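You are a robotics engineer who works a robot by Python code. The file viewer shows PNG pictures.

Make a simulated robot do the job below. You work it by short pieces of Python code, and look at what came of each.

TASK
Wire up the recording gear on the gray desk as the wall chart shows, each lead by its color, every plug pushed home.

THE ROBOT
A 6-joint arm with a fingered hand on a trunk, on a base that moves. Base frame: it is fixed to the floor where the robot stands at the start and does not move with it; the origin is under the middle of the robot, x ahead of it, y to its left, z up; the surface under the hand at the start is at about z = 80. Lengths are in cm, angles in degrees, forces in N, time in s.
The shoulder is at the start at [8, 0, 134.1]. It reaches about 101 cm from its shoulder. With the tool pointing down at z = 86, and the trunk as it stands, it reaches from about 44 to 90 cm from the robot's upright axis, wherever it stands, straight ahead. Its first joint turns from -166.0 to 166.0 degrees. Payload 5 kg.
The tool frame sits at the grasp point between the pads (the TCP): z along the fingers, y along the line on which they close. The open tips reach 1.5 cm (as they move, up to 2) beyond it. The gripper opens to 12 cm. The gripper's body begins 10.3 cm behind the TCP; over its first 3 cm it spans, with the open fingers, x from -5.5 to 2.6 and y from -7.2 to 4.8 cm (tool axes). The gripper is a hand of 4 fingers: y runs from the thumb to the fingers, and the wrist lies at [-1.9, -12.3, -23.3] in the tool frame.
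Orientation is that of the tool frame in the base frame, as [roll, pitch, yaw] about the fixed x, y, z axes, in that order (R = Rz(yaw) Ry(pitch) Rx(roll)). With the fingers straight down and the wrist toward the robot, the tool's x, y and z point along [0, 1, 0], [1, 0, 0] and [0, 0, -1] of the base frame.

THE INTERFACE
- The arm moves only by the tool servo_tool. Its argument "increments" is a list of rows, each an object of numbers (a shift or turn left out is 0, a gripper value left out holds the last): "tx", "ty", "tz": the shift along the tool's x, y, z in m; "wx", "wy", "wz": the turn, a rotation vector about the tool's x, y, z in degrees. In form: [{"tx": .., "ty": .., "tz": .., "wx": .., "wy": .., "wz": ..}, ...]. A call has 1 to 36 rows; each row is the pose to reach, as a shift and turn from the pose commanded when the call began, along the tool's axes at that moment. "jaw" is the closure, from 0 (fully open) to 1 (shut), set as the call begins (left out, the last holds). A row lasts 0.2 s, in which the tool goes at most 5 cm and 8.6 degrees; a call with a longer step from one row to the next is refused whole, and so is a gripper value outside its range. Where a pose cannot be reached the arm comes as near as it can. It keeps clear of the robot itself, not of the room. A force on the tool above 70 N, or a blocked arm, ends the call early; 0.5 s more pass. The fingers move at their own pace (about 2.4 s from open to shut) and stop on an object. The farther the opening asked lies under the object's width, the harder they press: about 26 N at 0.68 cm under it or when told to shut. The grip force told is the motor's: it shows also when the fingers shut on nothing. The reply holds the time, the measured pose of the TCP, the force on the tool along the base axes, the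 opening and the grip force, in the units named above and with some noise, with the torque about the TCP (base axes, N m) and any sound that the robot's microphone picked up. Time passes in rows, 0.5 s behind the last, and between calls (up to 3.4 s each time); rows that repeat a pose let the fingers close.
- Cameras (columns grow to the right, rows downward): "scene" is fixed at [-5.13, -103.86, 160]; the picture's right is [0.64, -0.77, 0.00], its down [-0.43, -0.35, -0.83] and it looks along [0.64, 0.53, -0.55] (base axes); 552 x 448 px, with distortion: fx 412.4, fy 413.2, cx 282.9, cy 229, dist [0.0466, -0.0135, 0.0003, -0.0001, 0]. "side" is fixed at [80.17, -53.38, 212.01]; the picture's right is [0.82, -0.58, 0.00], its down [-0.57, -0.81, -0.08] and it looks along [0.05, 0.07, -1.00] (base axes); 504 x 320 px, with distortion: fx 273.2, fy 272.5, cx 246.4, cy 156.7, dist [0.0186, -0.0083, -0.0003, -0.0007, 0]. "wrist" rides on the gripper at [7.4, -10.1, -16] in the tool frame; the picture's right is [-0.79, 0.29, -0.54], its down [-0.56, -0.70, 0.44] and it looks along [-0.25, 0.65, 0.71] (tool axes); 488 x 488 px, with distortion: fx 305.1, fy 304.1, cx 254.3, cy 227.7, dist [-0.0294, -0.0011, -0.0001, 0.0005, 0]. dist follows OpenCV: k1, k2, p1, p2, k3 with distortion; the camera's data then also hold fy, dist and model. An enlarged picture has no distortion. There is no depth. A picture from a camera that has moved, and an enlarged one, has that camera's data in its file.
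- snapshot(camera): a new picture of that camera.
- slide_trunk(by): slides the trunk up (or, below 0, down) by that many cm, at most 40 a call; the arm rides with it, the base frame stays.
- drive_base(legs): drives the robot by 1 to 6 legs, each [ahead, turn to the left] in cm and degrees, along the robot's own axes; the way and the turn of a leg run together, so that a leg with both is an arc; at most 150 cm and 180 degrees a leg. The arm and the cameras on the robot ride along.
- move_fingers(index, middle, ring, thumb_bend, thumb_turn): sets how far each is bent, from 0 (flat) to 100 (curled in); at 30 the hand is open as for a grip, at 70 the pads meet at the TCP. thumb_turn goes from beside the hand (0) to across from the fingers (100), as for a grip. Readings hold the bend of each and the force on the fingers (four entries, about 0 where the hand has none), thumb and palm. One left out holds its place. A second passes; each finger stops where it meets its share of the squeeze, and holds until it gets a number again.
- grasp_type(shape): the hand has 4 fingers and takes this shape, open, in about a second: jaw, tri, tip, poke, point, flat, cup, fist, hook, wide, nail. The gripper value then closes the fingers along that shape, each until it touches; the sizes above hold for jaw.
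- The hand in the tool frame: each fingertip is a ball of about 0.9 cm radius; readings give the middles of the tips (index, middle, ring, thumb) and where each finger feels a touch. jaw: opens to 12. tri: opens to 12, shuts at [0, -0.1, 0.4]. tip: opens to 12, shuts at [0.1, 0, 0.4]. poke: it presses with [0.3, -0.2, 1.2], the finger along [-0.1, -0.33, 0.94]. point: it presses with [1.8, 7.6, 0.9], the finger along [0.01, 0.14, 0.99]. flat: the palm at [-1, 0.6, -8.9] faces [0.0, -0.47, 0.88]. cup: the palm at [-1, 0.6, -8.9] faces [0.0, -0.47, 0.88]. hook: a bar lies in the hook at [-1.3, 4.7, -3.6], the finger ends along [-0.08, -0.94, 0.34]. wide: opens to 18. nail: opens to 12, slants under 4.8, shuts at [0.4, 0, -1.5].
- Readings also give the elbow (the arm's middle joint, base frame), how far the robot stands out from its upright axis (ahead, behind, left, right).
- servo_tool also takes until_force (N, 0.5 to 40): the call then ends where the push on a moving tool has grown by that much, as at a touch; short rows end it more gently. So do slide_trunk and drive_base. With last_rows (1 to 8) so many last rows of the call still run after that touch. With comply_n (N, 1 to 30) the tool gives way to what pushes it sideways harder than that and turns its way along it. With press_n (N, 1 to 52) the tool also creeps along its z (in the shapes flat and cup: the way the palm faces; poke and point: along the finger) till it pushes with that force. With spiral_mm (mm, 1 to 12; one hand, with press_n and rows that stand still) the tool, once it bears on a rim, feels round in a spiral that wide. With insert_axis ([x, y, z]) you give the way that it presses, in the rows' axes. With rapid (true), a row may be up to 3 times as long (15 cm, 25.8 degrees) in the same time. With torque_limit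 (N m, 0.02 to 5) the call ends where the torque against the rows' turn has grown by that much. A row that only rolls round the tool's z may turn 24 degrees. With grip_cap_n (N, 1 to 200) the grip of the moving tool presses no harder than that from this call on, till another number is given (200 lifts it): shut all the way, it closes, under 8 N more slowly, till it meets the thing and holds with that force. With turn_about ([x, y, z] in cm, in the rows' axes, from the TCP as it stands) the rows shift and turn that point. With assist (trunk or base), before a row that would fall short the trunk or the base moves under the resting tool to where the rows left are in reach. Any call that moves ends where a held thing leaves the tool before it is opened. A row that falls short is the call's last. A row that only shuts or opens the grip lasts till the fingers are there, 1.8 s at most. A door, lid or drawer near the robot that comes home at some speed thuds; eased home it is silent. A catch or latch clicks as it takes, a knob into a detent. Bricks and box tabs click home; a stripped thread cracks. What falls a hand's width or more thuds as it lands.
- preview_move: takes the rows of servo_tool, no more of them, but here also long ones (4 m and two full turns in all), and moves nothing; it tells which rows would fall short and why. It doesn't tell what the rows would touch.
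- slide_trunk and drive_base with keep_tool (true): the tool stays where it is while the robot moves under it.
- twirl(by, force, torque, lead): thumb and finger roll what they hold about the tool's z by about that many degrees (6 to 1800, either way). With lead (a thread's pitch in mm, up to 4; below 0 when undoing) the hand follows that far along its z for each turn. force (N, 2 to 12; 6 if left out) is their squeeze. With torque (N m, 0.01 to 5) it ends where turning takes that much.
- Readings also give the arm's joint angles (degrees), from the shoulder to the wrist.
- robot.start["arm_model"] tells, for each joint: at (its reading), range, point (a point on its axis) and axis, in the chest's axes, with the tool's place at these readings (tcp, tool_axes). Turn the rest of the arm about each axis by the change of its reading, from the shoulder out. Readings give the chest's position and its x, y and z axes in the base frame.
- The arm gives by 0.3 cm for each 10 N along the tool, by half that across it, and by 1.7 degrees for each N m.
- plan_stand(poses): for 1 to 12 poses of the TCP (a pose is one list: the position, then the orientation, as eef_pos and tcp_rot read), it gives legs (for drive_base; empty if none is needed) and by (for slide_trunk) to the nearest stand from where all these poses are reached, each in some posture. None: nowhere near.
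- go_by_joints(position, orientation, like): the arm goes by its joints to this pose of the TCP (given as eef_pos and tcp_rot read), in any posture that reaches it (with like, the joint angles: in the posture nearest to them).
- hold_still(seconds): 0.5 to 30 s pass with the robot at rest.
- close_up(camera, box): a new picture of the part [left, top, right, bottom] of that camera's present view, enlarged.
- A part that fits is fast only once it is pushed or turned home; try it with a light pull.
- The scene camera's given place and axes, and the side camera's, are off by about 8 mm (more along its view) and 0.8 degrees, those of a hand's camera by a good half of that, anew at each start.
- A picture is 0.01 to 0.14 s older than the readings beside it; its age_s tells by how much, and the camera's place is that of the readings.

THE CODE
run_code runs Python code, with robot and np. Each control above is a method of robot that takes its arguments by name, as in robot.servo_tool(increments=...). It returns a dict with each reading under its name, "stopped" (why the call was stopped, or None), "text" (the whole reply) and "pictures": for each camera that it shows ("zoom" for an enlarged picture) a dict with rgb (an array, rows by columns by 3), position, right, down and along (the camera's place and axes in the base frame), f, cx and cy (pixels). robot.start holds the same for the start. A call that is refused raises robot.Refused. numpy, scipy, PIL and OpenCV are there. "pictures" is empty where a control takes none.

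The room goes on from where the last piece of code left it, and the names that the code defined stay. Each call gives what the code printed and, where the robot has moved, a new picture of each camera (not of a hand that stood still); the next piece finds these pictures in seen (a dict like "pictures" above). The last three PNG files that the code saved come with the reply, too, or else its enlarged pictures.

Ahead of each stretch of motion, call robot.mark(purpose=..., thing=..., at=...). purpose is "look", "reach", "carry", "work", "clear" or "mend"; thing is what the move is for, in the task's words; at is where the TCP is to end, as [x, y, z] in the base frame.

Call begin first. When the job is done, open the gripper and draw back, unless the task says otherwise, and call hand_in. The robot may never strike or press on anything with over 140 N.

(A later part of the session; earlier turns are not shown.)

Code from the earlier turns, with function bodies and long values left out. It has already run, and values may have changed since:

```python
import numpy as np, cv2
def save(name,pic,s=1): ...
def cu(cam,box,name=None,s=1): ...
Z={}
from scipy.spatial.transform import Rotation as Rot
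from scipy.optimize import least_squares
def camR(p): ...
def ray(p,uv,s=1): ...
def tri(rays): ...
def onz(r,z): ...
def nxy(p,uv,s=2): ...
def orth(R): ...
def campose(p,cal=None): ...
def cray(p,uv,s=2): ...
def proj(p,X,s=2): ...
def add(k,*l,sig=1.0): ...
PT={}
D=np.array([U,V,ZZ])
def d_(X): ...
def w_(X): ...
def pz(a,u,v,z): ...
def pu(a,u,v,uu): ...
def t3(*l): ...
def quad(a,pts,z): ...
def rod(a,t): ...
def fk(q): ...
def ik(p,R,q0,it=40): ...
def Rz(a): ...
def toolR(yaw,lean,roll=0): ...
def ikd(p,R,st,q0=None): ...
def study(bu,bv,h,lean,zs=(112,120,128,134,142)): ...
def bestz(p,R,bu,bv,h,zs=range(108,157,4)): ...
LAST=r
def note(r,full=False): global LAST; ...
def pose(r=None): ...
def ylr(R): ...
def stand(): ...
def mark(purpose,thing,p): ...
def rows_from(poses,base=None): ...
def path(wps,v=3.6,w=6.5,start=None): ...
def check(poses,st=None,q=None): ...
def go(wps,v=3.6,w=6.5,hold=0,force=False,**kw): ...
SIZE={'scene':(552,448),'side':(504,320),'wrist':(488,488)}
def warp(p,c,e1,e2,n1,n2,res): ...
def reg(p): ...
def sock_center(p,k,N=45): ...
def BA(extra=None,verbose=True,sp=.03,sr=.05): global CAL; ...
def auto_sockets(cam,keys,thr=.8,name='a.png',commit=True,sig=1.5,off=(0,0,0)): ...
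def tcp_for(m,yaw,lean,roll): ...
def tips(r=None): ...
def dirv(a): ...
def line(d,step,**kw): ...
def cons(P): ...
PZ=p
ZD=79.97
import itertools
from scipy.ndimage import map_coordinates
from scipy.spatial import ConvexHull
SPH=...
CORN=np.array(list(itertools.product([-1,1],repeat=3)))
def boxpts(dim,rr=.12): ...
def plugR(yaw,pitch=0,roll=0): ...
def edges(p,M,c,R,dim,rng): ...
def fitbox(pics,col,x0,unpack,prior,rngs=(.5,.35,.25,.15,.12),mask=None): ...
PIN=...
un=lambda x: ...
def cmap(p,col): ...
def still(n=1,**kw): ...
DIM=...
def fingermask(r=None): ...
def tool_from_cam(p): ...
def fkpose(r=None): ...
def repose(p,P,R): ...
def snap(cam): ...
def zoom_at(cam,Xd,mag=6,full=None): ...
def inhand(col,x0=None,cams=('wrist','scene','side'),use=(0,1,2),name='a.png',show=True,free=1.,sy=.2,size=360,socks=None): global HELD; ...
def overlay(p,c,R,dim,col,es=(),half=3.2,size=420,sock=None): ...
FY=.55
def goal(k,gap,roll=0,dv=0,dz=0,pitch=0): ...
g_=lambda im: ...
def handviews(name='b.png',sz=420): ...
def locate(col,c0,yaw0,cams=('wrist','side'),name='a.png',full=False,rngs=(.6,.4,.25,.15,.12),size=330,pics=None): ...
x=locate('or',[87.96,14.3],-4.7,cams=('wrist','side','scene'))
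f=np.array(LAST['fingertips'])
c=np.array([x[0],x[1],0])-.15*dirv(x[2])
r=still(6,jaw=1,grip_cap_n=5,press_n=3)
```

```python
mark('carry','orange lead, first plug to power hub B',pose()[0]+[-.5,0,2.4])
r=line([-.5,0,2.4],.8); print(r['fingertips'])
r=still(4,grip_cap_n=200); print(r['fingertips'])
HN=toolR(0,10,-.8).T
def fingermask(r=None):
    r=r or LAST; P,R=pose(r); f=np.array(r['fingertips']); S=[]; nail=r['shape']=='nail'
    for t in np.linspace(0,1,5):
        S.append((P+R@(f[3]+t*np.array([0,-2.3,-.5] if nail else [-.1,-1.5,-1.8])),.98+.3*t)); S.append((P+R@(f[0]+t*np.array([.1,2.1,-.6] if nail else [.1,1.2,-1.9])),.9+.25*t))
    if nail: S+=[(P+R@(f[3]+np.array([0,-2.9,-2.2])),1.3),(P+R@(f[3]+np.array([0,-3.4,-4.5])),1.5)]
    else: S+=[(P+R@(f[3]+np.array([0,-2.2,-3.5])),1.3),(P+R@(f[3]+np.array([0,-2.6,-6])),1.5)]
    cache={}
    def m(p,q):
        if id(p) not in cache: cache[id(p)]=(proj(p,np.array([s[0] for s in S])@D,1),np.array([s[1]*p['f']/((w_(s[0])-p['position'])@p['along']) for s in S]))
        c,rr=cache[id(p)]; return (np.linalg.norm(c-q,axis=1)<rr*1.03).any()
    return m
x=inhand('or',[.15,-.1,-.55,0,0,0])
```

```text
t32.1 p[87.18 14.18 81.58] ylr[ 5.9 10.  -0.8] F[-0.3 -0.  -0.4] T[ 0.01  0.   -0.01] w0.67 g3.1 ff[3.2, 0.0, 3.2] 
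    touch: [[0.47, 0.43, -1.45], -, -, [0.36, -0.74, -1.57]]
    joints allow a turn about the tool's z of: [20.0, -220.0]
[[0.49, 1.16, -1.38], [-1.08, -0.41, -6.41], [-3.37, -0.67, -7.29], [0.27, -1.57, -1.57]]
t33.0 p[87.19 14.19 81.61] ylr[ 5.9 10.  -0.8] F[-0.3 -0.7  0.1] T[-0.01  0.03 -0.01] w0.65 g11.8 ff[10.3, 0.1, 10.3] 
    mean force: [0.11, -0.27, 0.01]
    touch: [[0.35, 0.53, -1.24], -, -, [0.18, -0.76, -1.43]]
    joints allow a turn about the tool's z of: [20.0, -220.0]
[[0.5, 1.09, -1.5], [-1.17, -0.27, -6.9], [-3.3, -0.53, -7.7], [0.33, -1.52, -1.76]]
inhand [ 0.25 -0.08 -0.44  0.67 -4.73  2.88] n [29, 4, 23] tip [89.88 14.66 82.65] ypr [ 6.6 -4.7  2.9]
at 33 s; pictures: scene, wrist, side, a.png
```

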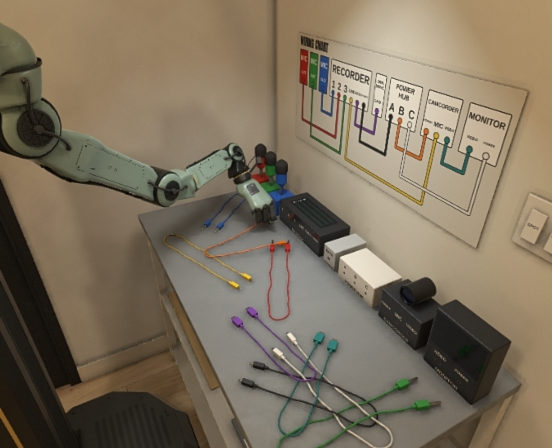

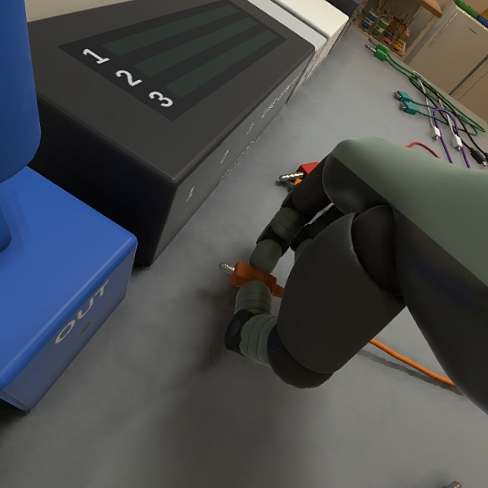

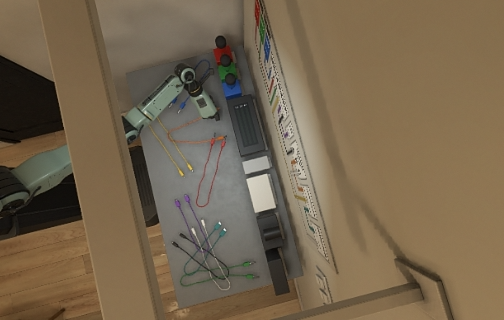

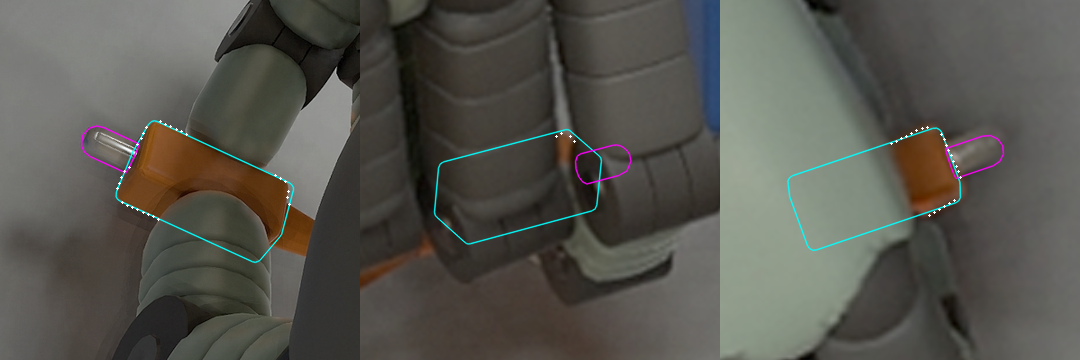

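```python
g=goal('hB',1.2,roll=3); print(np.round(g,2))
mark('carry','orange lead, first plug to power hub B',g[:3])
r=go([(85,7,87.5,8,10,-1),(84,-14,89,6,12,-1),(86.5,-27,85,g[3],g[4],g[5]),g],hold=1,v=3.0); print(r['fingertips'])
x=inhand('or',x,socks='hB',name='b.png',use=(0,2))
```

```text
[ 90.   -29.43  82.15  -0.19  14.73  -0.62]
n 20 margin 6 [ -25.   32.   79.  -42. -109.   96.] err 0.00 maxdq 9 elbow z 98 end [  9.  30.  72. -35. -83.  85.]
t37.5 p[ 89.81 -29.55  81.96] ylr[-0.1 14.9 -0.7] F[ 0.1  0.8 -0.4] T[-0.01 -0.   -0.02] w0.53 g11.4 ff[11.4, 0.0, 11.5] 
    touch: [[0.41, 0.39, -1.27], -, -, [0.16, -0.82, -1.44]]
    joints allow a turn about the tool's z of: [60.0, -180.0]
[[0.49, 1.14, -1.44], [-1.04, -0.17, -7.01], [-3.3, -0.38, -7.95], [0.33, -1.52, -1.76]]
inhand [ 0.29 -0.14 -0.59  4.74  4.41  6.43] n [29, 50] tip [ 92.44 -29.28  83.43] ypr [4.8 9.3 6.1]
at 38 s; pictures: scene, wrist, side, b.png
```

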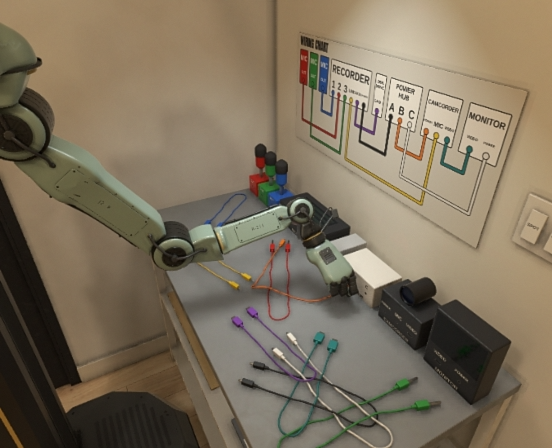

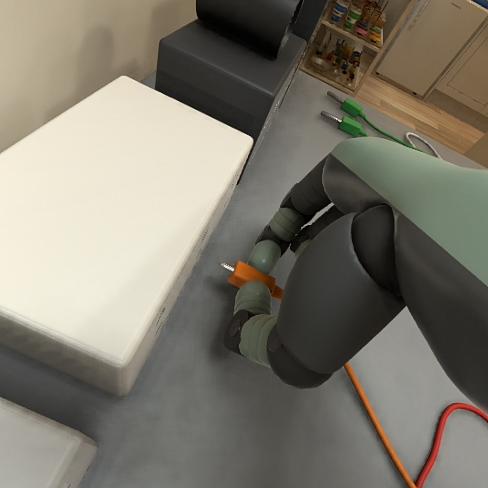

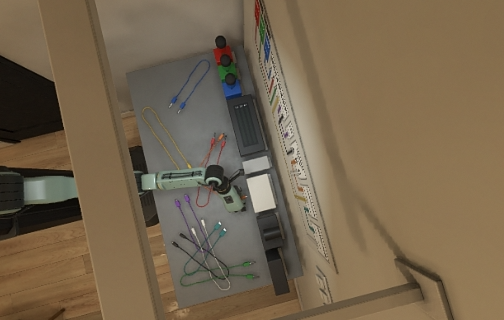

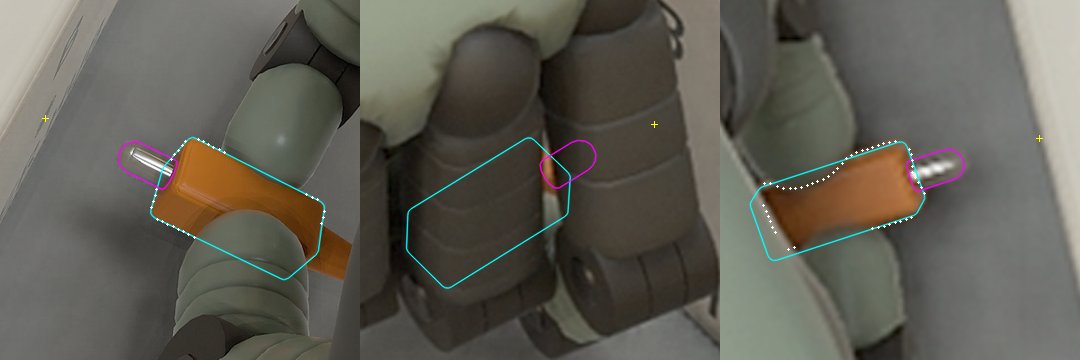

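```python
def heldpose():
    P,R=pose(); return P+R@HELD['c'],R@HELD['R']
c,Rp=heldpose()
p=zoom_at('wrist',c+Rp[:,0]*1,6)
raw=cv2.resize(g_(p['rgb']),(600,600),interpolation=cv2.INTER_CUBIC); im=raw.copy(); s=600/488
dm=np.array(DIM['or'])/2-.035
for i,j in itertools.combinations(range(8),2):
    if np.abs(CORN[i]-CORN[j]).sum()==2:
        uv=proj(p,(c+(CORN[[i,j]]*dm)@Rp.T)@D,s); cv2.polylines(im,[(uv*16).round().astype(np.int32)],False,(0,255,255),1,cv2.LINE_AA,4)
uv=proj(p,np.array([c+Rp[:,0]*1.4,c+Rp[:,0]*2.35])@D,s); cv2.polylines(im,[(uv*16).round().astype(np.int32)],False,(255,0,255),1,cv2.LINE_AA,4)
save('a.png',np.hstack([raw,im]))
```

```text
at 38 s; pictures: a.png
```

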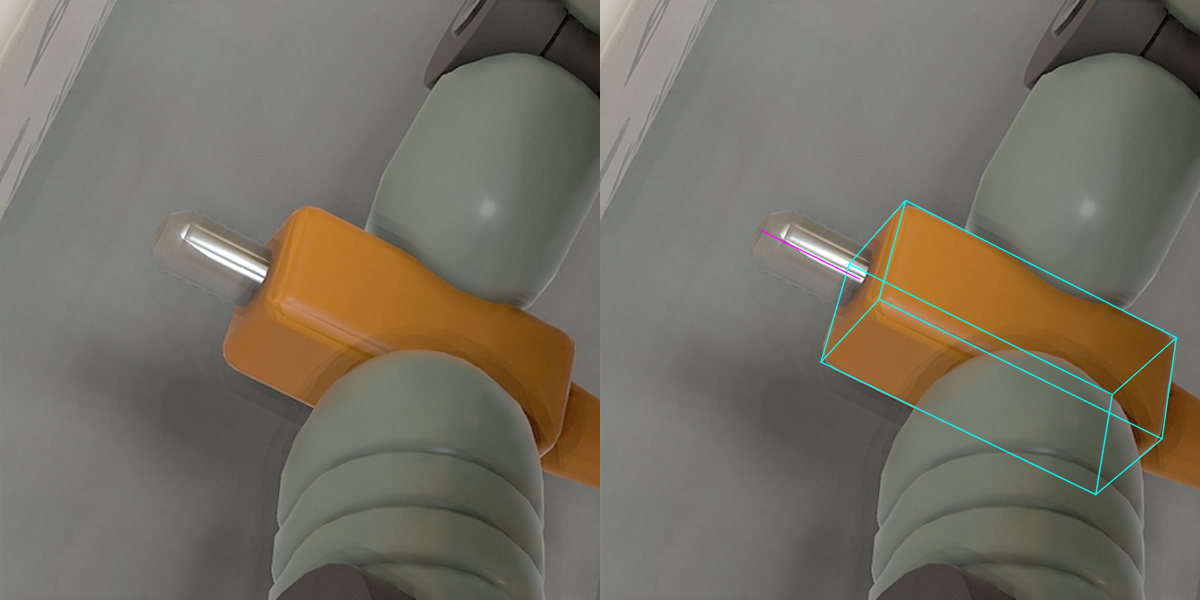

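```python
g=goal('hB',.3,roll=5,pitch=1); print(np.round(g,2))
mark('carry','orange lead, first plug to power hub B',g[:3])
r=go([g],hold=1,v=1,w=3); 
x=inhand('or',x,socks='hB',name='b.png',use=(0,2),cams=('wrist','scene','side')); print(d_(PT['hB']))
```

```text
[ 90.69 -29.34  82.34  -4.16   6.71  -2.51]
n 7 margin 27 [  7.  38.  59. -39. -88.  88.] err 0.00 maxdq 4 elbow z 101 end [  7.  38.  59. -39. -88.  88.]
t39.3 p[ 90.83 -29.2   82.43] ylr[-4.1  6.5 -2.5] F[ 0.1 -0.3 -0.9] T[-0.01 -0.    0.02] w0.51 g11.7 ff[11.0, 0.0, 10.9] 
    touch: [[0.54, 0.37, -1.33], -, -, [0.27, -0.81, -1.36]]
    joints allow a turn about the tool's z of: [30.0, -170.0]
inhand [ 0.24 -0.16 -0.57  0.63 -2.61  6.56] n [31, 22] tip [ 93.67 -29.29  83.18] ypr [-3.7 -6.1  4.9]
[ 93.82 -29.24  83.41]
at 39 s; pictures: scene, wrist, side, b.png
```

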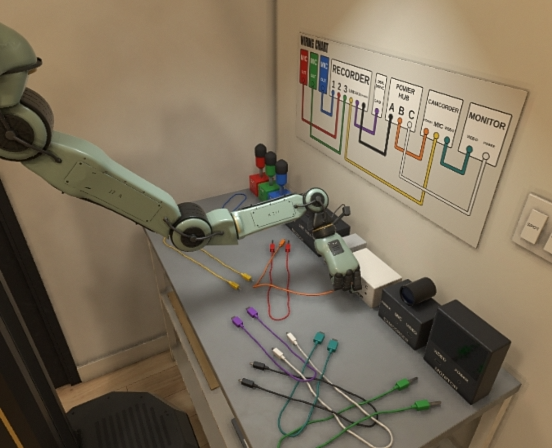

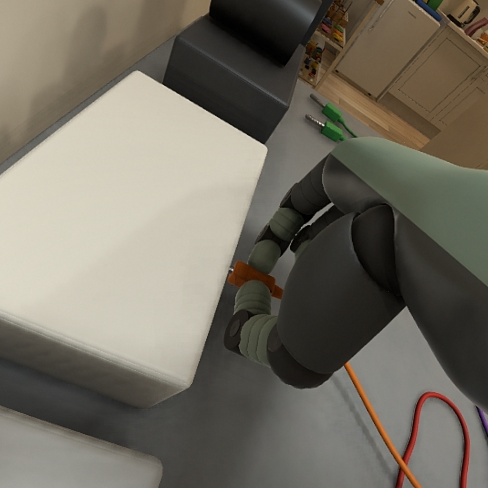

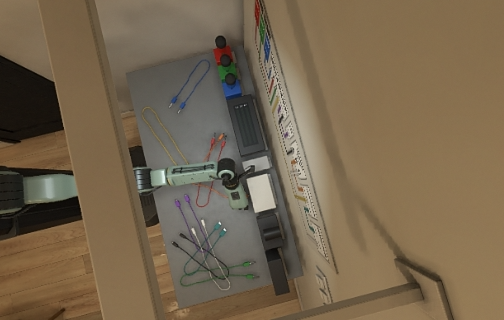

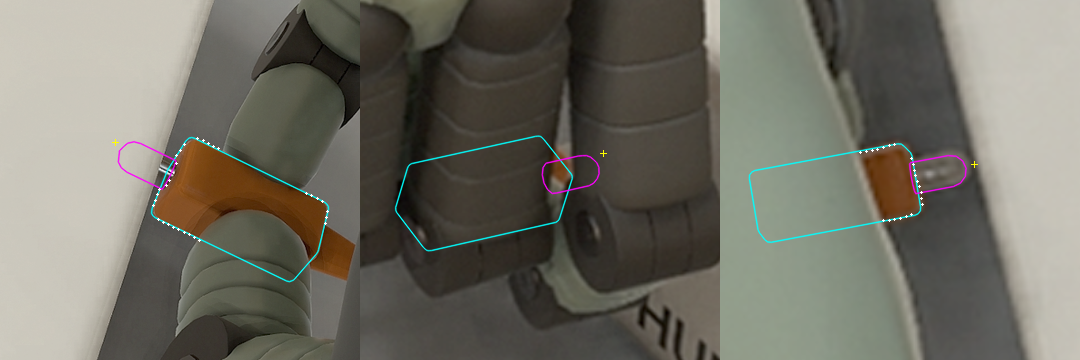

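```python
def xpose(x):
    P,R=pose(); a,b=tips(); Rn=R@HN; return (a+b)/2+Rn@np.array(x[:3]),Rn@plugR(*x[3:])
def wire(p,c,Rp,col,size=420,gain=1.):
    im=cv2.resize(g_(np.clip(p['rgb']*gain,0,255)),(size,size),interpolation=cv2.INTER_CUBIC); s=size/488
    if c is None: return im
    dm=np.array(DIM[col])/2-.035; o=Rp.T@(d_(p['position'])-c)
    for i,j in itertools.combinations(range(8),2):
        if np.abs(CORN[i]-CORN[j]).sum()==2 and any(CORN[i][k]==CORN[j][k] and CORN[i][k]*o[k]>dm[k] for k in range(3)):
            uv=proj(p,(c+(CORN[[i,j]]*dm)@Rp.T)@D,s); cv2.polylines(im,[(uv*16).round().astype(np.int32)],False,(0,255,255),1,cv2.LINE_AA,4)
    uv=proj(p,np.array([c+Rp[:,0]*1.4,c+Rp[:,0]*(1.4+PIN[col][0])])@D,s); cv2.polylines(im,[(uv*16).round().astype(np.int32)],False,(255,0,255),1,cv2.LINE_AA,4)
    return im
xA=[0.29,-0.14,-0.59,4.74,4.41,6.43]
pold=p
c,Rp=xpose(xA); p=zoom_at('wrist',c+Rp[:,0]*1,6)
save('a.png',np.vstack([np.hstack([wire(p,None,None,'or',600,1.5),wire(p,*xpose(xA),'or',600,1.5)])[150:520],np.hstack([wire(pold,None,None,'or',600),wire(p,*xpose(x),'or',600,1.5)])[150:520]]))
```

```text
at 39 s; pictures: a.png
```

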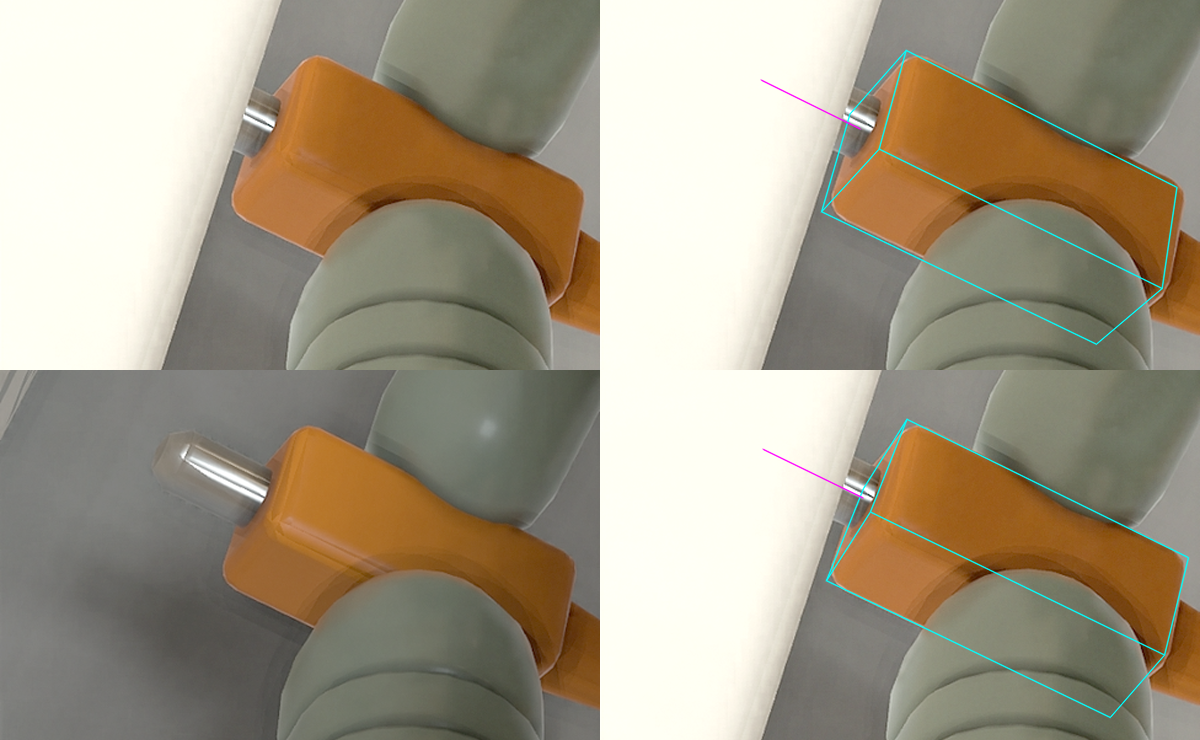

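```python
def inhand(col,x0=None,cams=('wrist','side'),name='a.png',show=True,sa=1.2,sy=.08,size=400,socks=None,rngs=(.35,.25,.15,.12),y0=-.12):
    P,R=pose(); a,b=tips(); m=(a+b)/2; Rn=R@HN; dim=DIM[col]
    n=Rn.T@(b-a); n/=np.linalg.norm(n)
    un=lambda x:(m+Rn@x[:3],Rn@plugR(*x[3:]),dim)
    x0=np.array([.2,-.12,-.55,0,0,0]) if x0 is None else np.array(x0,float)
    x0[3]=-np.degrees(n[0]); x0[5]=np.degrees(n[2])
    def pr(x):
        Q=plugR(*x[3:]); return np.r_[(x[0]-x0[0])/1,(x[:3]@n-y0-x0[2]*n[2]*0)/sy,(x[2]-x0[2])/.5,np.degrees(Q[:,0]@n)/sa,(x[4]-x0[4])/8,np.degrees(Q[:,2]@n)/(2*sa)]
    pics=[zoom_at(c,m+Rn@[1.2,0,-.5],4 if c=='wrist' else 6) for c in cams]
    mk=fingermask(); x,E=fitbox(pics,col,x0,un,pr,mask=mk,rngs=rngs); c,Rp,_=un(x)
    tip=c+Rp[:,0]*(dim[0]/2+PIN[col][0]); e=Rot.from_matrix(Rp).as_euler('ZYX',degrees=True)*[1,-1,1]
    print('inhand',x.round(2),'line',x0[[3,5]].round(1),'n',[len(k) for k in E],'tip',tip.round(2),'ypr',e.round(1),'' if not socks else 'tip-sock %s'%(tip-d_(PT[socks])).round(2))
    global HELD; HELD=dict(col=col,c=R.T@(c-P),R=R.T@Rp,x=x,pics=pics)
    if show:
        pw=zoom_at('wrist',c+Rp[:,0]*(.6+PIN[col][0]*.4),6 if PIN[col][0]<2 else 4.3)
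        gn=np.clip(110/np.median(pw['rgb'][200:300,200:300].max(2)),1,2.2)
        save(name,np.hstack([wire(pw,c,Rp,col,size,gn)]+[overlay(p,c,Rp,dim,col,E[i],size=size,sock=socks) for i,p in enumerate(pics)]))
    return x
x=inhand('or',xA,socks='hB',y0=-.18)
```

```text
inhand [ 0.24 -0.16 -0.57  0.93 -2.13  6.82] line [7.5 7.2] n [30, 22] tip [ 93.67 -29.27  83.2 ] ypr [-3.3 -5.6  5.2] tip-sock [-0.16 -0.03 -0.21]
at 39 s; pictures: a.png
```

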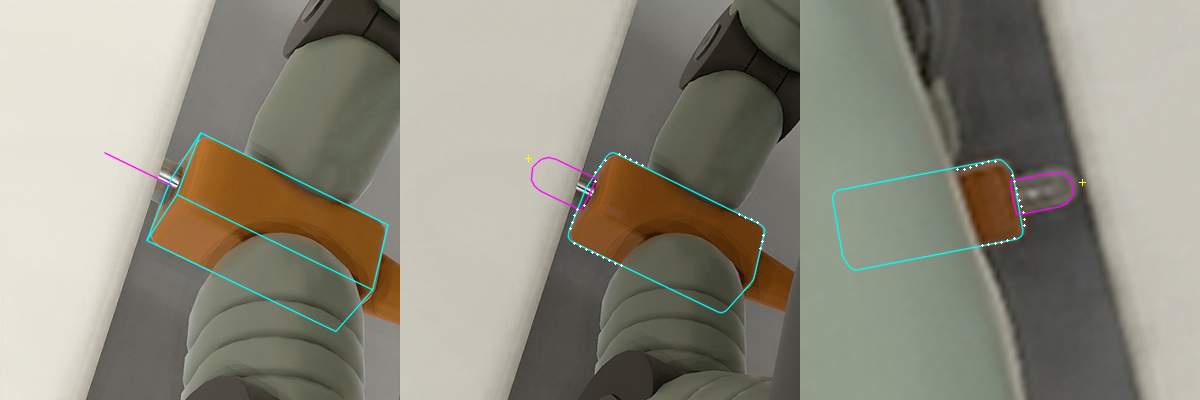

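```python
from scipy.ndimage import gaussian_filter1d
RR=[.12]
def boxpts(dim,rr=None):
    rr=dim[3] if len(dim)>3 else RR[0]
    return ((CORN*(np.array(dim[:3])/2-rr))[:,None]+rr*SPH[None]).reshape(-1,3)
SPH=np.array([[np.cos(a)*np.cos(b),np.sin(a)*np.cos(b),np.sin(b)] for a in np.arange(0,6.28,.2618) for b in np.radians(np.arange(-75,76,15))]+[[0,0,1],[0,0,-1]])
def edges(p,M,c,R,dim,rng):
    B=boxpts(dim); uv=proj(p,(c+B@R.T)@D,1); h=ConvexHull(uv).vertices; out=[]; sc=p['f']/((w_(c)-p['position'])@p['along'])
    if 'lg' not in p: p['lg']=np.sqrt(p['rgb'].astype(np.float32)+4)
    for a,b in zip(h,np.roll(h,-1)):
        e=uv[b]-uv[a]; L=np.linalg.norm(e)
        if L<.25*sc: continue
        n=np.array([e[1],-e[0]])/L; k=max(2,int(L/(.08*sc))); s=np.linspace(-rng,rng,81)*sc; ds=s[1]-s[0]
        for t in (np.arange(k)+.5)/k:
            q=uv[a]+t*e; v=map_coordinates(M,[q[1]+s*n[1],q[0]+s*n[0]],order=1,mode='nearest')
            hi,lo=v[:16].mean(),v[-16:].mean()
            if hi-lo<.25: continue
            th=(hi+lo)/2; j=np.where((v[:-1]>=th)&(v[1:]<th))[0]
            if len(j)==0: continue
            j=j[np.argmin(np.abs(s[j]))]; ss=s[j]+ds*(v[j]-th)/(v[j]-v[j+1])
            s2=ss+np.linspace(-5,5,41); pr=np.mean([[map_coordinates(p['lg'][...,ch],[q[1]+s2*n[1]+o*e[1]/L,q[0]+s2*n[0]+o*e[0]/L],order=1,mode='nearest') for ch in range(3)] for o in(-1.5,0,1.5)],0)
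            gd=np.linalg.norm(gaussian_filter1d(pr,3,axis=1,order=1),axis=0)*np.exp(-((s2-ss)/4.)**2/2); jj=gd.argmax(); w=np.clip(gd-.6*gd[jj],0,None); ss=(w*s2).sum()/w.sum()
            out.append((a,b,t,n,q+ss*n,sc))
    return out
def fitbox(pics,col,x0,unpack,prior,rngs=(.5,.35,.25,.15,.12),mask=None):
    x=np.array(x0,float); Ms=[cmap(p,col) for p in pics]
    for rng in rngs:
        c,R,dim=unpack(x); E=[[e for e in edges(p,M,c,R,dim,max(rng,6*np.linalg.norm(w_(c)-p['position'])/p['f'])) if not(mask and mask(p,e[4]))] for p,M in zip(pics,Ms)]
        A=[[np.array([e[i] for e in es]) for i in range(6)] for es in E]; fs=max(1,rng/.1)
        def f(x):
            c,R,dim=unpack(x); B=boxpts(dim); r=[]
            for p,(a,b,t,n,q,sc) in zip(pics,A):
                if len(a)==0: continue
                ua=proj(p,(c+B[a]@R.T)@D,1); ub=proj(p,(c+B[b]@R.T)@D,1); sg=.025 if p['cam']=='wrist' else .07
                e=((ua*(1-t[:,None])+ub*t[:,None]-q)*n).sum(1)/sc/sg; r.append(np.sign(e)*fs*np.sqrt(np.log1p((e/fs)**2)))
            return np.concatenate(r+[np.array(prior(x),float)])
        s=least_squares(f,x); x=s.x
    global COV; COV=np.linalg.pinv(s.jac.T@s.jac)
    return x,E
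un=lambda x:(np.array([x[0],x[1],ZD+x[5]/2]),plugR(x[2]),x[3:7])
x2,E=fitbox([PZ,Z['w7']],'or',[87.5,9.37,-5,2.8,1.15,1.15,.12],un,lambda x:[(x[4]-x[5])/.01,(x[6]-.12)/.03],rngs=(.25,.15,.12)); print(x2.round(3),np.sqrt(np.diag(COV)).round(3))
for P_ in (PZ,Z['w7']):
    u2=lambda x:(x[:3],plugR(*x[3:]),x2[3:7]); x0=np.r_[x2[:2],ZD+x2[5]/2,x2[2],0,0]
    x3,E3=fitbox([P_],'or',x0,u2,lambda x:[(x[2]-x0[2])/.1,x[5]/2],rngs=(.15,.12)); print(x3,np.sqrt(np.diag(COV)))
    x3,E3=fitbox([P_],'or',x2,un,lambda x:[(x[4]-x[5])/.01,(x[6]-.12)/.03],rngs=(.15,.12)); print(x3.round(3))
save('a.png',np.hstack([overlay(PZ,*un(x2),'or',E[0],half=2.3),overlay(Z['w7'],*un(x2),'or',E[1],half=2.3)]))
```

```text
[87.52  9.38 -5.    2.69  1.17  1.17  0.15] [0.01 0.   0.22 0.02 0.01 0.01 0.03]
[87.66  9.4  80.62 -5.48 -0.58 -1.51] [0.01 0.05 0.08 1.09 1.81 1.22]
[87.63  9.36 -5.19  2.76  1.16  1.16  0.12]
[87.5   9.4  80.59 -5.89 -2.76  0.39] [0.01 0.03 0.08 0.71 1.81 0.78]
[87.51  9.38 -4.89  2.7   1.17  1.17  0.13]
at 39 s; pictures: a.png
```

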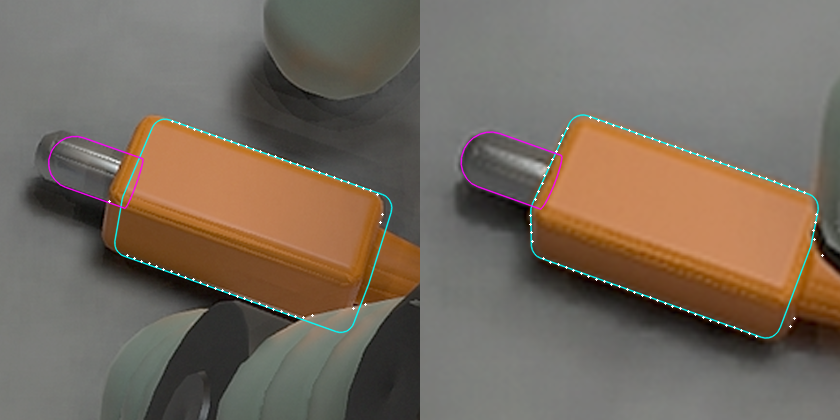

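```python
for k in ('or','wh','bk'): DIM[k]=(2.75,1.17,1.17); PIN[k]=(1.0,.55,.55)
print(LAST['fingertips'])
LAST['fingertips'][0]=[.5,1.12,-1.46]; LAST['fingertips'][3]=[.33,-1.52,-1.76]
x=inhand('or',xA,socks='hB',y0=-.18); print(np.sqrt(np.diag(COV)))
```

```text
[[0.61, 1.11, -1.33], [-1.04, -0.17, -7.01], [-3.29, -0.44, -7.82], [0.33, -1.52, -1.76]]
inhand [ 0.31 -0.19 -0.67  2.69  0.64  1.19] line [4.7 4.9] n [37, 28] tip [ 93.7  -29.23  83.26] ypr [-1.5 -2.9 -0.3] tip-sock [-0.12  0.01 -0.15]
[0.01 0.02 0.03 0.75 1.13 1.43]
at 39 s; pictures: a.png
```

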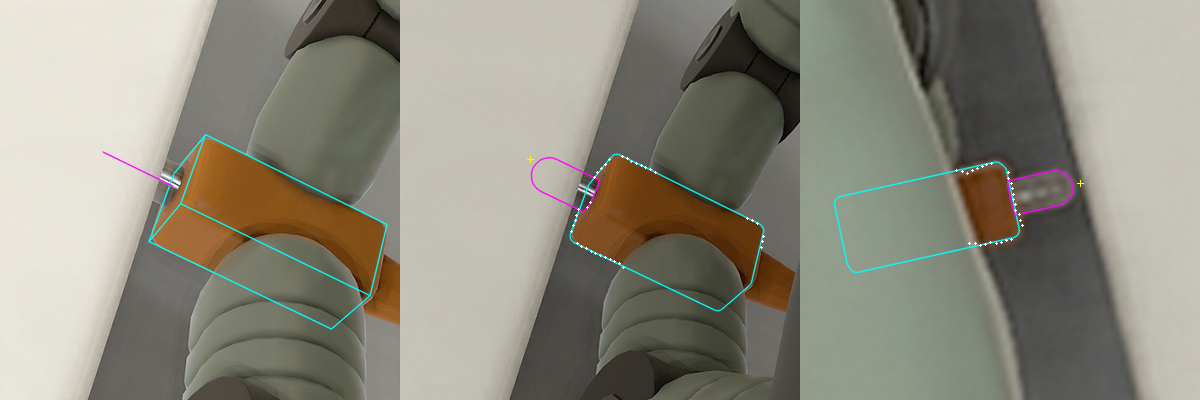

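```python
def tipnow():
    c,Rp=heldpose(); return c+Rp[:,0]*(DIM[HELD['col']][0]/2+PIN[HELD['col']][0])
def gp(*a,**k):
    g=goal(*a,**k); return np.array(g[:3]),toolR(*g[3:])
mark('work','orange lead, push the plug into power hub B',goal('hB',-1.0)[:3])
ps=[gp('hB',.15,pitch=-1.4),gp('hB',.12),gp('hB',.1)]+[gp('hB',.1-.12*i) for i in range(1,7)]
r=note(robot.servo_tool(increments=rows_from(ps),until_force=4)); print(r['fingertips'],tipnow()-d_(PT['hB']))
x=inhand('or',x,socks='hB',y0=-.18)
```

```text
t41.9 p[ 91.58 -29.34  82.47] ylr[-2.3  9.7 -2.3] F[1.3 0.6 0. ] T[-0.   -0.02  0.  ] w0.40 g25.9 ff[24.1, 0.0, 25.1] STOP:stopped in row 9: the force on the tool changed by as much as was asked; the commanded pose now lies on the row's line, as far along as the tool got
    touch: [[0.07, 0.38, -0.87], -, -, [0.02, -0.79, -1.05]]
    joints allow a turn about the tool's z of: [30.0, -160.0]
    stopped in row 9: the force on the tool changed by as much as was asked; the commanded pose now lies on the row's line, as far along as the tool got
[[0.47, 1.19, -1.41], [-1.06, -0.38, -7.06], [-3.3, -0.5, -7.84], [0.35, -1.5, -1.6]] [ 0.58 -0.04  0.05]
inhand [ 0.1  -0.14 -0.6   1.09 -4.69  0.37] line [3.2 2.7] n [40, 33] tip [ 94.19 -29.35  83.22] ypr [-1.3 -5.  -1.1] tip-sock [ 0.37 -0.1  -0.19]
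at 42 s; pictures: scene, wrist, side, a.png
```

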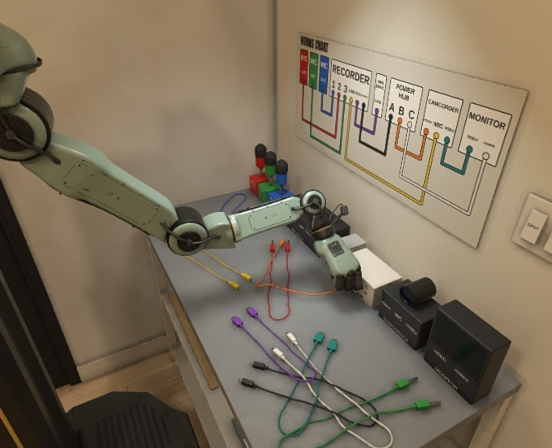

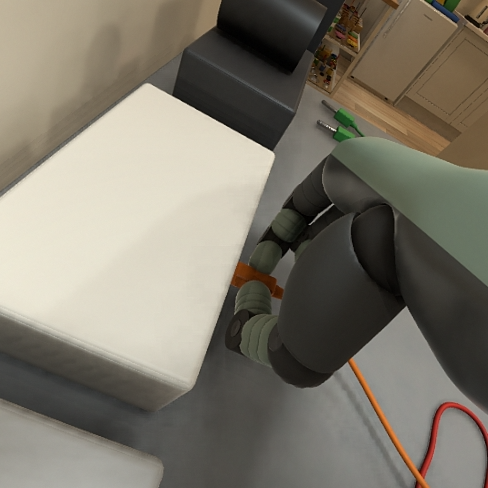

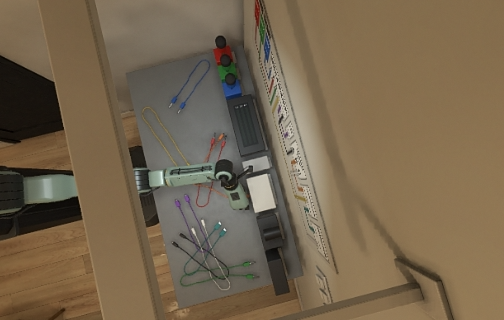

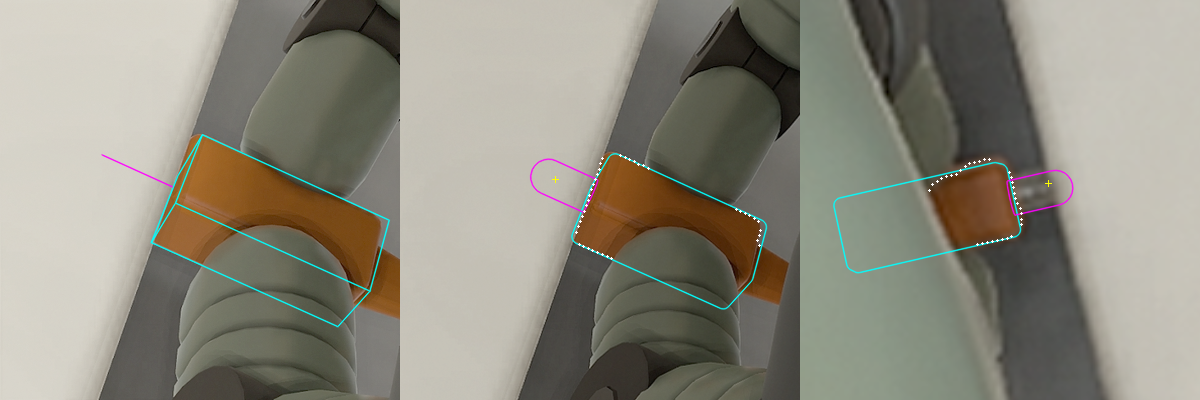

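```python
r=line(dirv(FY)*1.1,.11,until_force=16); print(r['fingertips'],tipnow()-d_(PT['hB']))
x=inhand('or',x,socks='hB',y0=-.18)
```

```text
t44.1 p[ 92.17 -29.41  82.44] ylr[-2.6  9.6 -2.2] F[-8.5 -0.8 -0.9] T[-0.01 -0.09 -0.02] w0.47 g26.4 ff[23.8, 0.0, 23.2] 
    touch: [[0.09, 0.4, -0.91], -, -, [-0.14, -0.76, -1.05]]
    joints allow a turn about the tool's z of: [30.0, -160.0]
    heard: snap
[[0.47, 1.19, -1.41], [-1.1, -0.16, -6.87], [-3.33, -0.36, -7.79], [0.15, -1.55, -1.73]] [ 0.96 -0.19 -0.23]
inhand [ 0.23 -0.2  -0.63  5.51 -0.28  1.77] line [7.6 4.6] n [8, 32] tip [ 94.81 -29.27  83.38] ypr [ 2.9 -0.8  0.4] tip-sock [ 0.99 -0.03 -0.03]
at 44 s; pictures: scene, wrist, side, a.png
```

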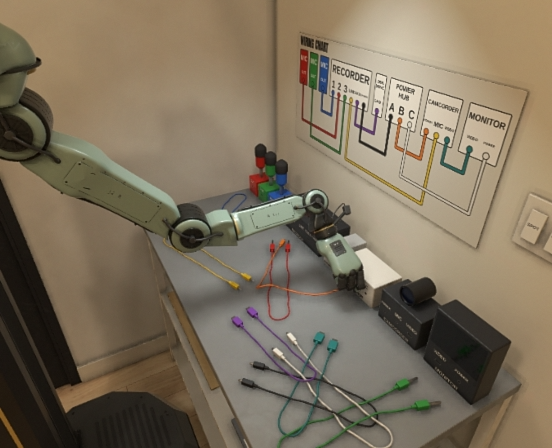

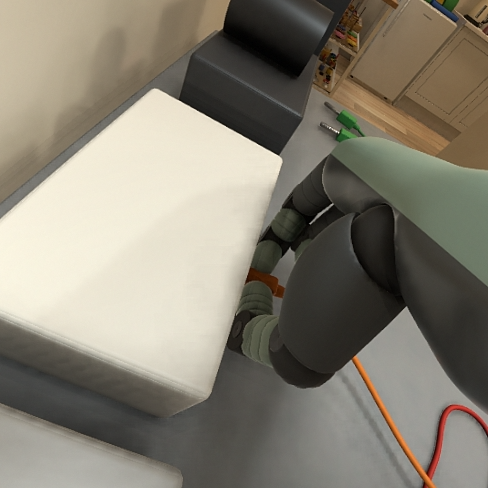

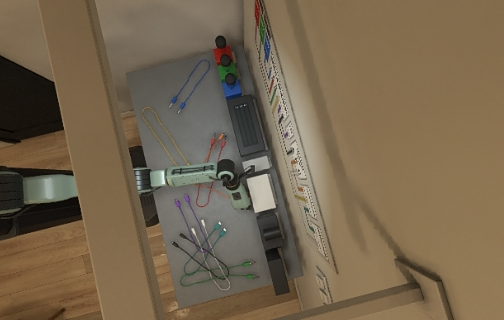

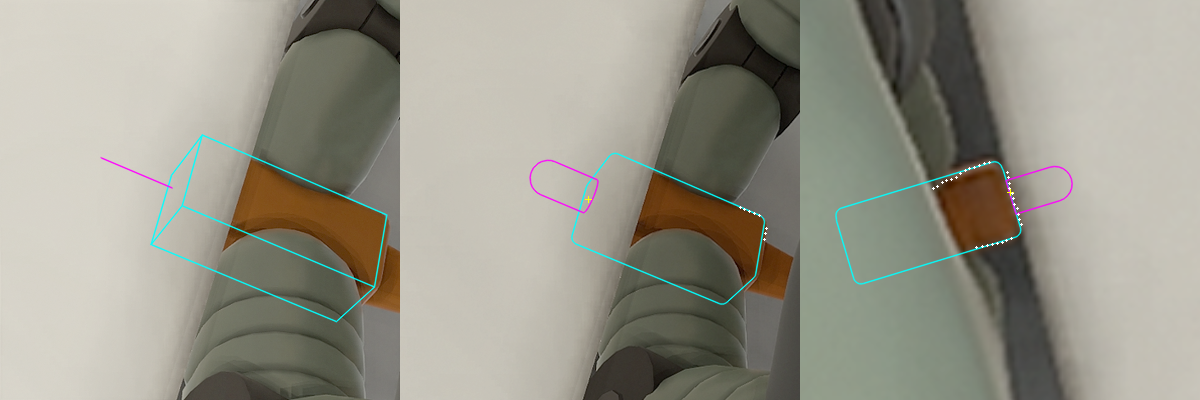

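```python
mark('work','orange lead, light pull on the plug',pose()[0])
r=line(-dirv(FY)*.7,.24,hold=2); print(tipnow()-d_(PT['hB']))
```

```text
t45.6 p[ 91.87 -29.31  82.48] ylr[-2.3  9.7 -2.3] F[ 0.7  0.8 -1.9] T[ 0.03  0.04 -0.02] w0.43 g19.9 ff[20.5, 0.0, 21.1] 
    mean force: [1.83, 0.08, -2.13]
    touch: [[0.32, 0.36, -0.99], -, -, [0.23, -0.77, -1.13]]
    joints allow a turn about the tool's z of: [30.0, -160.0]
[0.68 0.08 0.01]
at 46 s; pictures: scene, wrist, side
```

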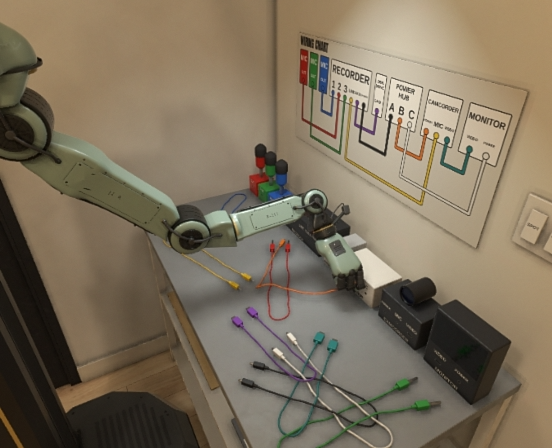

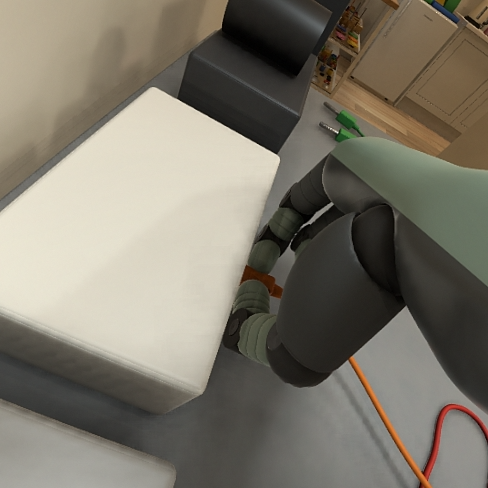

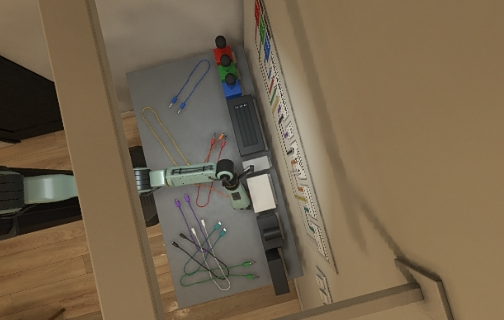

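```python
def topview(cam,u0,u1,v0,v1,res=.1,z=None,tile=None):
    "ortho view: up = toward the wall, left = +v"
    z=ZD+.6 if z is None else z; c=[(u0+u1)/2,(v0+v1)/2,z]; full=snap(cam)
    uv=proj(full,np.array([[u,v,z] for u in(u0,u1) for v in(v0,v1)])@D,1); W,H=SIZE[cam]
    bx=[float(max(0,uv[:,0].min())),float(max(0,uv[:,1].min())),float(min(W,uv[:,0].max())),float(min(H,uv[:,1].max()))]
    p=robot.close_up(camera=cam,box=bx)['pictures']['zoom']; p['cam']=cam
    if cam=='wrist': repose(p,*pose())
    n1,n2=int((v1-v0)/res),int((u1-u0)/res); im=g_(warp(p,c,[0,-1,0],[-1,0,0],n1,n2,res)) if False else (255*(warp(p,c,[0,-1,0],[-1,0,0],n1,n2,res)/255.)**.8).astype(np.uint8)
    st=5 if res<.09 else 10
    for u in range(int(np.ceil(u0/st))*st,int(u1)+1,st):
        y=int((u1-u)/res); cv2.line(im,(0,y),(8,y),(255,255,0),1); cv2.putText(im,str(u),(9,y+4),0,.4,(255,255,0))
    for v in range(int(np.ceil(v0/st))*st,int(v1)+1,st):
        xx=int((v1-v)/res); cv2.line(im,(xx,n2-8),(xx,n2),(255,255,0),1); cv2.putText(im,str(v),(xx-10,n2-10),0,.4,(255,255,0))
        for u in range(int(np.ceil(u0/st))*st,int(u1)+1,st): cv2.circle(im,(xx,int((u1-u)/res)),1,(255,255,0),-1)
    return im
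save('a.png',np.hstack([topview('side',72,95,-12,12,.05),topview('scene',72,95,-12,12,.05)]))
```

```text
at 46 s; pictures: a.png
```

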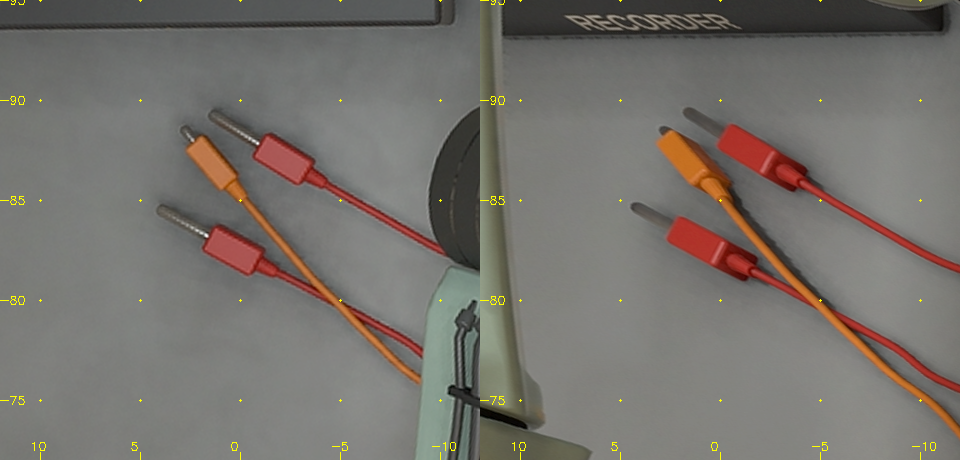

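```python
def release(wps,jaw=.78,v=3.6,**kw):
    P,R=pose(); ps=[(P,R)]+path(wps,v); assert check(ps)
    return note(robot.servo_tool(increments=rows_from(ps),jaw=jaw,**kw))
P,R=pose(); y=ylr(R)
mark('clear','orange lead, first plug',[88,-25,90])
release([(P[0]-.8,P[1],P[2]+3,y[0],y[1],y[2]),(88,-24,90,8,8,0)])
mark('reach','orange lead, second plug',[86.5,1.3,85])
r=note(robot.grasp_type(shape='tip'))
r=go([(86,-5,88.5,30,7,0),(86.2,1.0,85,40,6,-1)],jaw=.85,hold=1); print(r['fingertips'])
x=locate('or',[86.9,1.5],38,cams=('wrist','side','scene'))
```

```text
n 7 margin 17 [  5.  31.  86. -35. -98.  70.] err 0.01 maxdq 7 elbow z 101 end [  5.  31.  86. -35. -98.  70.]
t48.4 p[ 88.15 -24.14  90.1 ] ylr[8.1 8.  0.4] F[0.  0.  0.3] T[ 0.01 -0.03  0.02] w2.59 g0.1 ff[0.1, 0.0, 0.0] 
    joints allow a turn about the tool's z of: [40.0, -200.0]
t49.3 p[ 88.13 -24.15  90.1 ] ylr[8.1 8.  0.5] F[ 0.2 -0.2  0.5] T[-0.    0.01  0.02] w10.95 g0.0 ff[0.0, 0.0, 0.0] 
n 11 margin 15 [  -4.   27.   93.  -34. -100.   67.] err 0.01 maxdq 3 elbow z 98 end [-18.  23.  90. -33. -91.  63.]
t52.2 p[86.01  1.1  84.91] ylr[40.   5.8 -1. ] F[ 0.8  0.2 -1. ] T[0.02 0.03 0.02] w1.63 g0.0 ff[0.0, 0.0, 0.0] 
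    joints allow a turn about the tool's z of: [50.0, -200.0]
[[0.26, 1.3, 0.32], [-1.09, -0.33, -5.64], [-3.26, -0.87, -6.58], [0.09, -1.61, 0.32]]
or [86.78  1.38 40.63] [66, 0, 77]
at 52 s; pictures: scene, wrist, side, a.png
```

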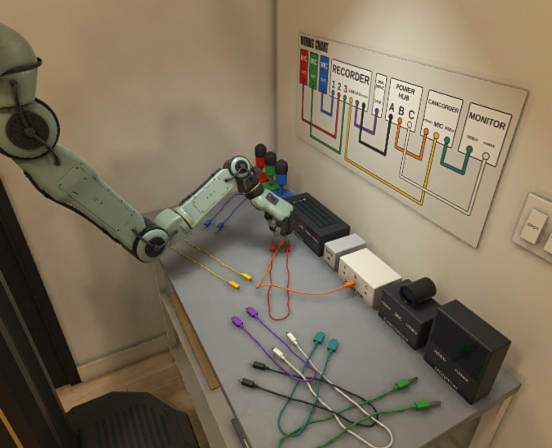

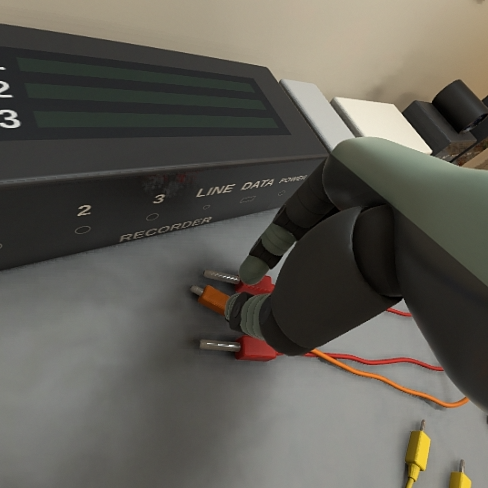

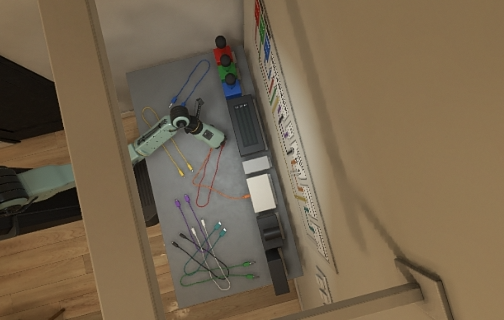

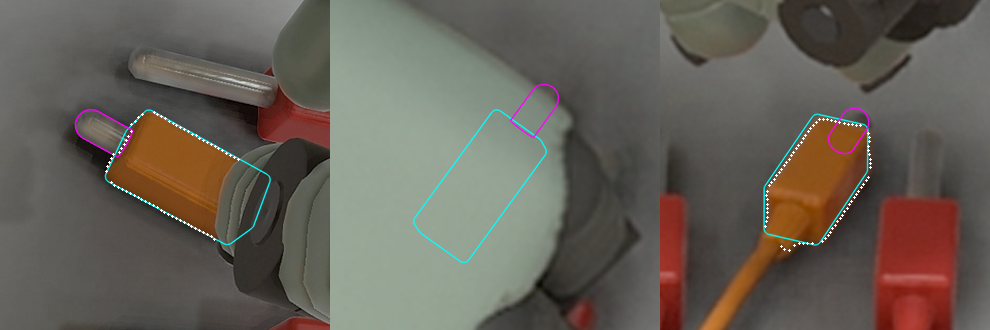

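```python
auto_sockets('wrist',['r2','r3','rL','rD','rP'],name='b.png')
BA(cons)
x=locate('or',x[:2],x[2],cams=('wrist','scene'))
xr=locate('red',[87.05,-2.2],60,cams=('wrist','scene'),name='c.png')
a_=dirv(x[2]); r_=dirv(x[2]-90); o_=np.r_[x[:2],0]; cr=np.r_[xr[:2],0]
for nm,q in dict(corner=cr+1.4*dirv(xr[2])+.7*dirv(xr[2]+90),pin0=cr+1.4*dirv(xr[2]),pin1=cr+4.4*dirv(xr[2])).items(): print(nm,((q-o_)@a_).round(2),((q-o_)@r_).round(2))
```

```text
r2 [ 0.   -0.06] 0.97; r3 [-0.01 -0.06] 0.90; rL [-0.02 -0.06] 0.92; rD [-0.04 -0.06] 0.96; rP [-0.05 -0.05] 0.85; 
{'scene': array([ 0.24, -0.46, -0.32, -0.33,  0.87,  1.07]), 'side': array([ 0.01, -0.12, -0.12,  0.17,  0.03,  0.52]), 'wrist': array([ 0.26,  0.15, -0.07, -0.17,  0.17,  0.44])} rms 0.39 sd wrist [0.07 0.06 0.13 0.07 0.06 0.07] sd hA [0.05 0.05 0.12] nz [0.05 0.07 0.04 0.07 0.06 0.08]
mR [93.11 38.67 83.43]; r1 [93.37 13.58 83.43]; hA [ 93.77 -24.23  83.44]; oP [ 94.17 -66.28  83.45]; or1top [87.93 14.31 81.05]; or2top [87.48  9.36 81.05]; c4 [109.09 -71.49  79.97]; 
or [86.78  1.35 40.59] [65, 78]
red [86.99 -2.25 60.99] [47, 81]
corner -1.12 1.73
pin0 -0.88 2.39
pin1 1.94 1.34
at 52 s; pictures: b.png, a.png, c.png
```

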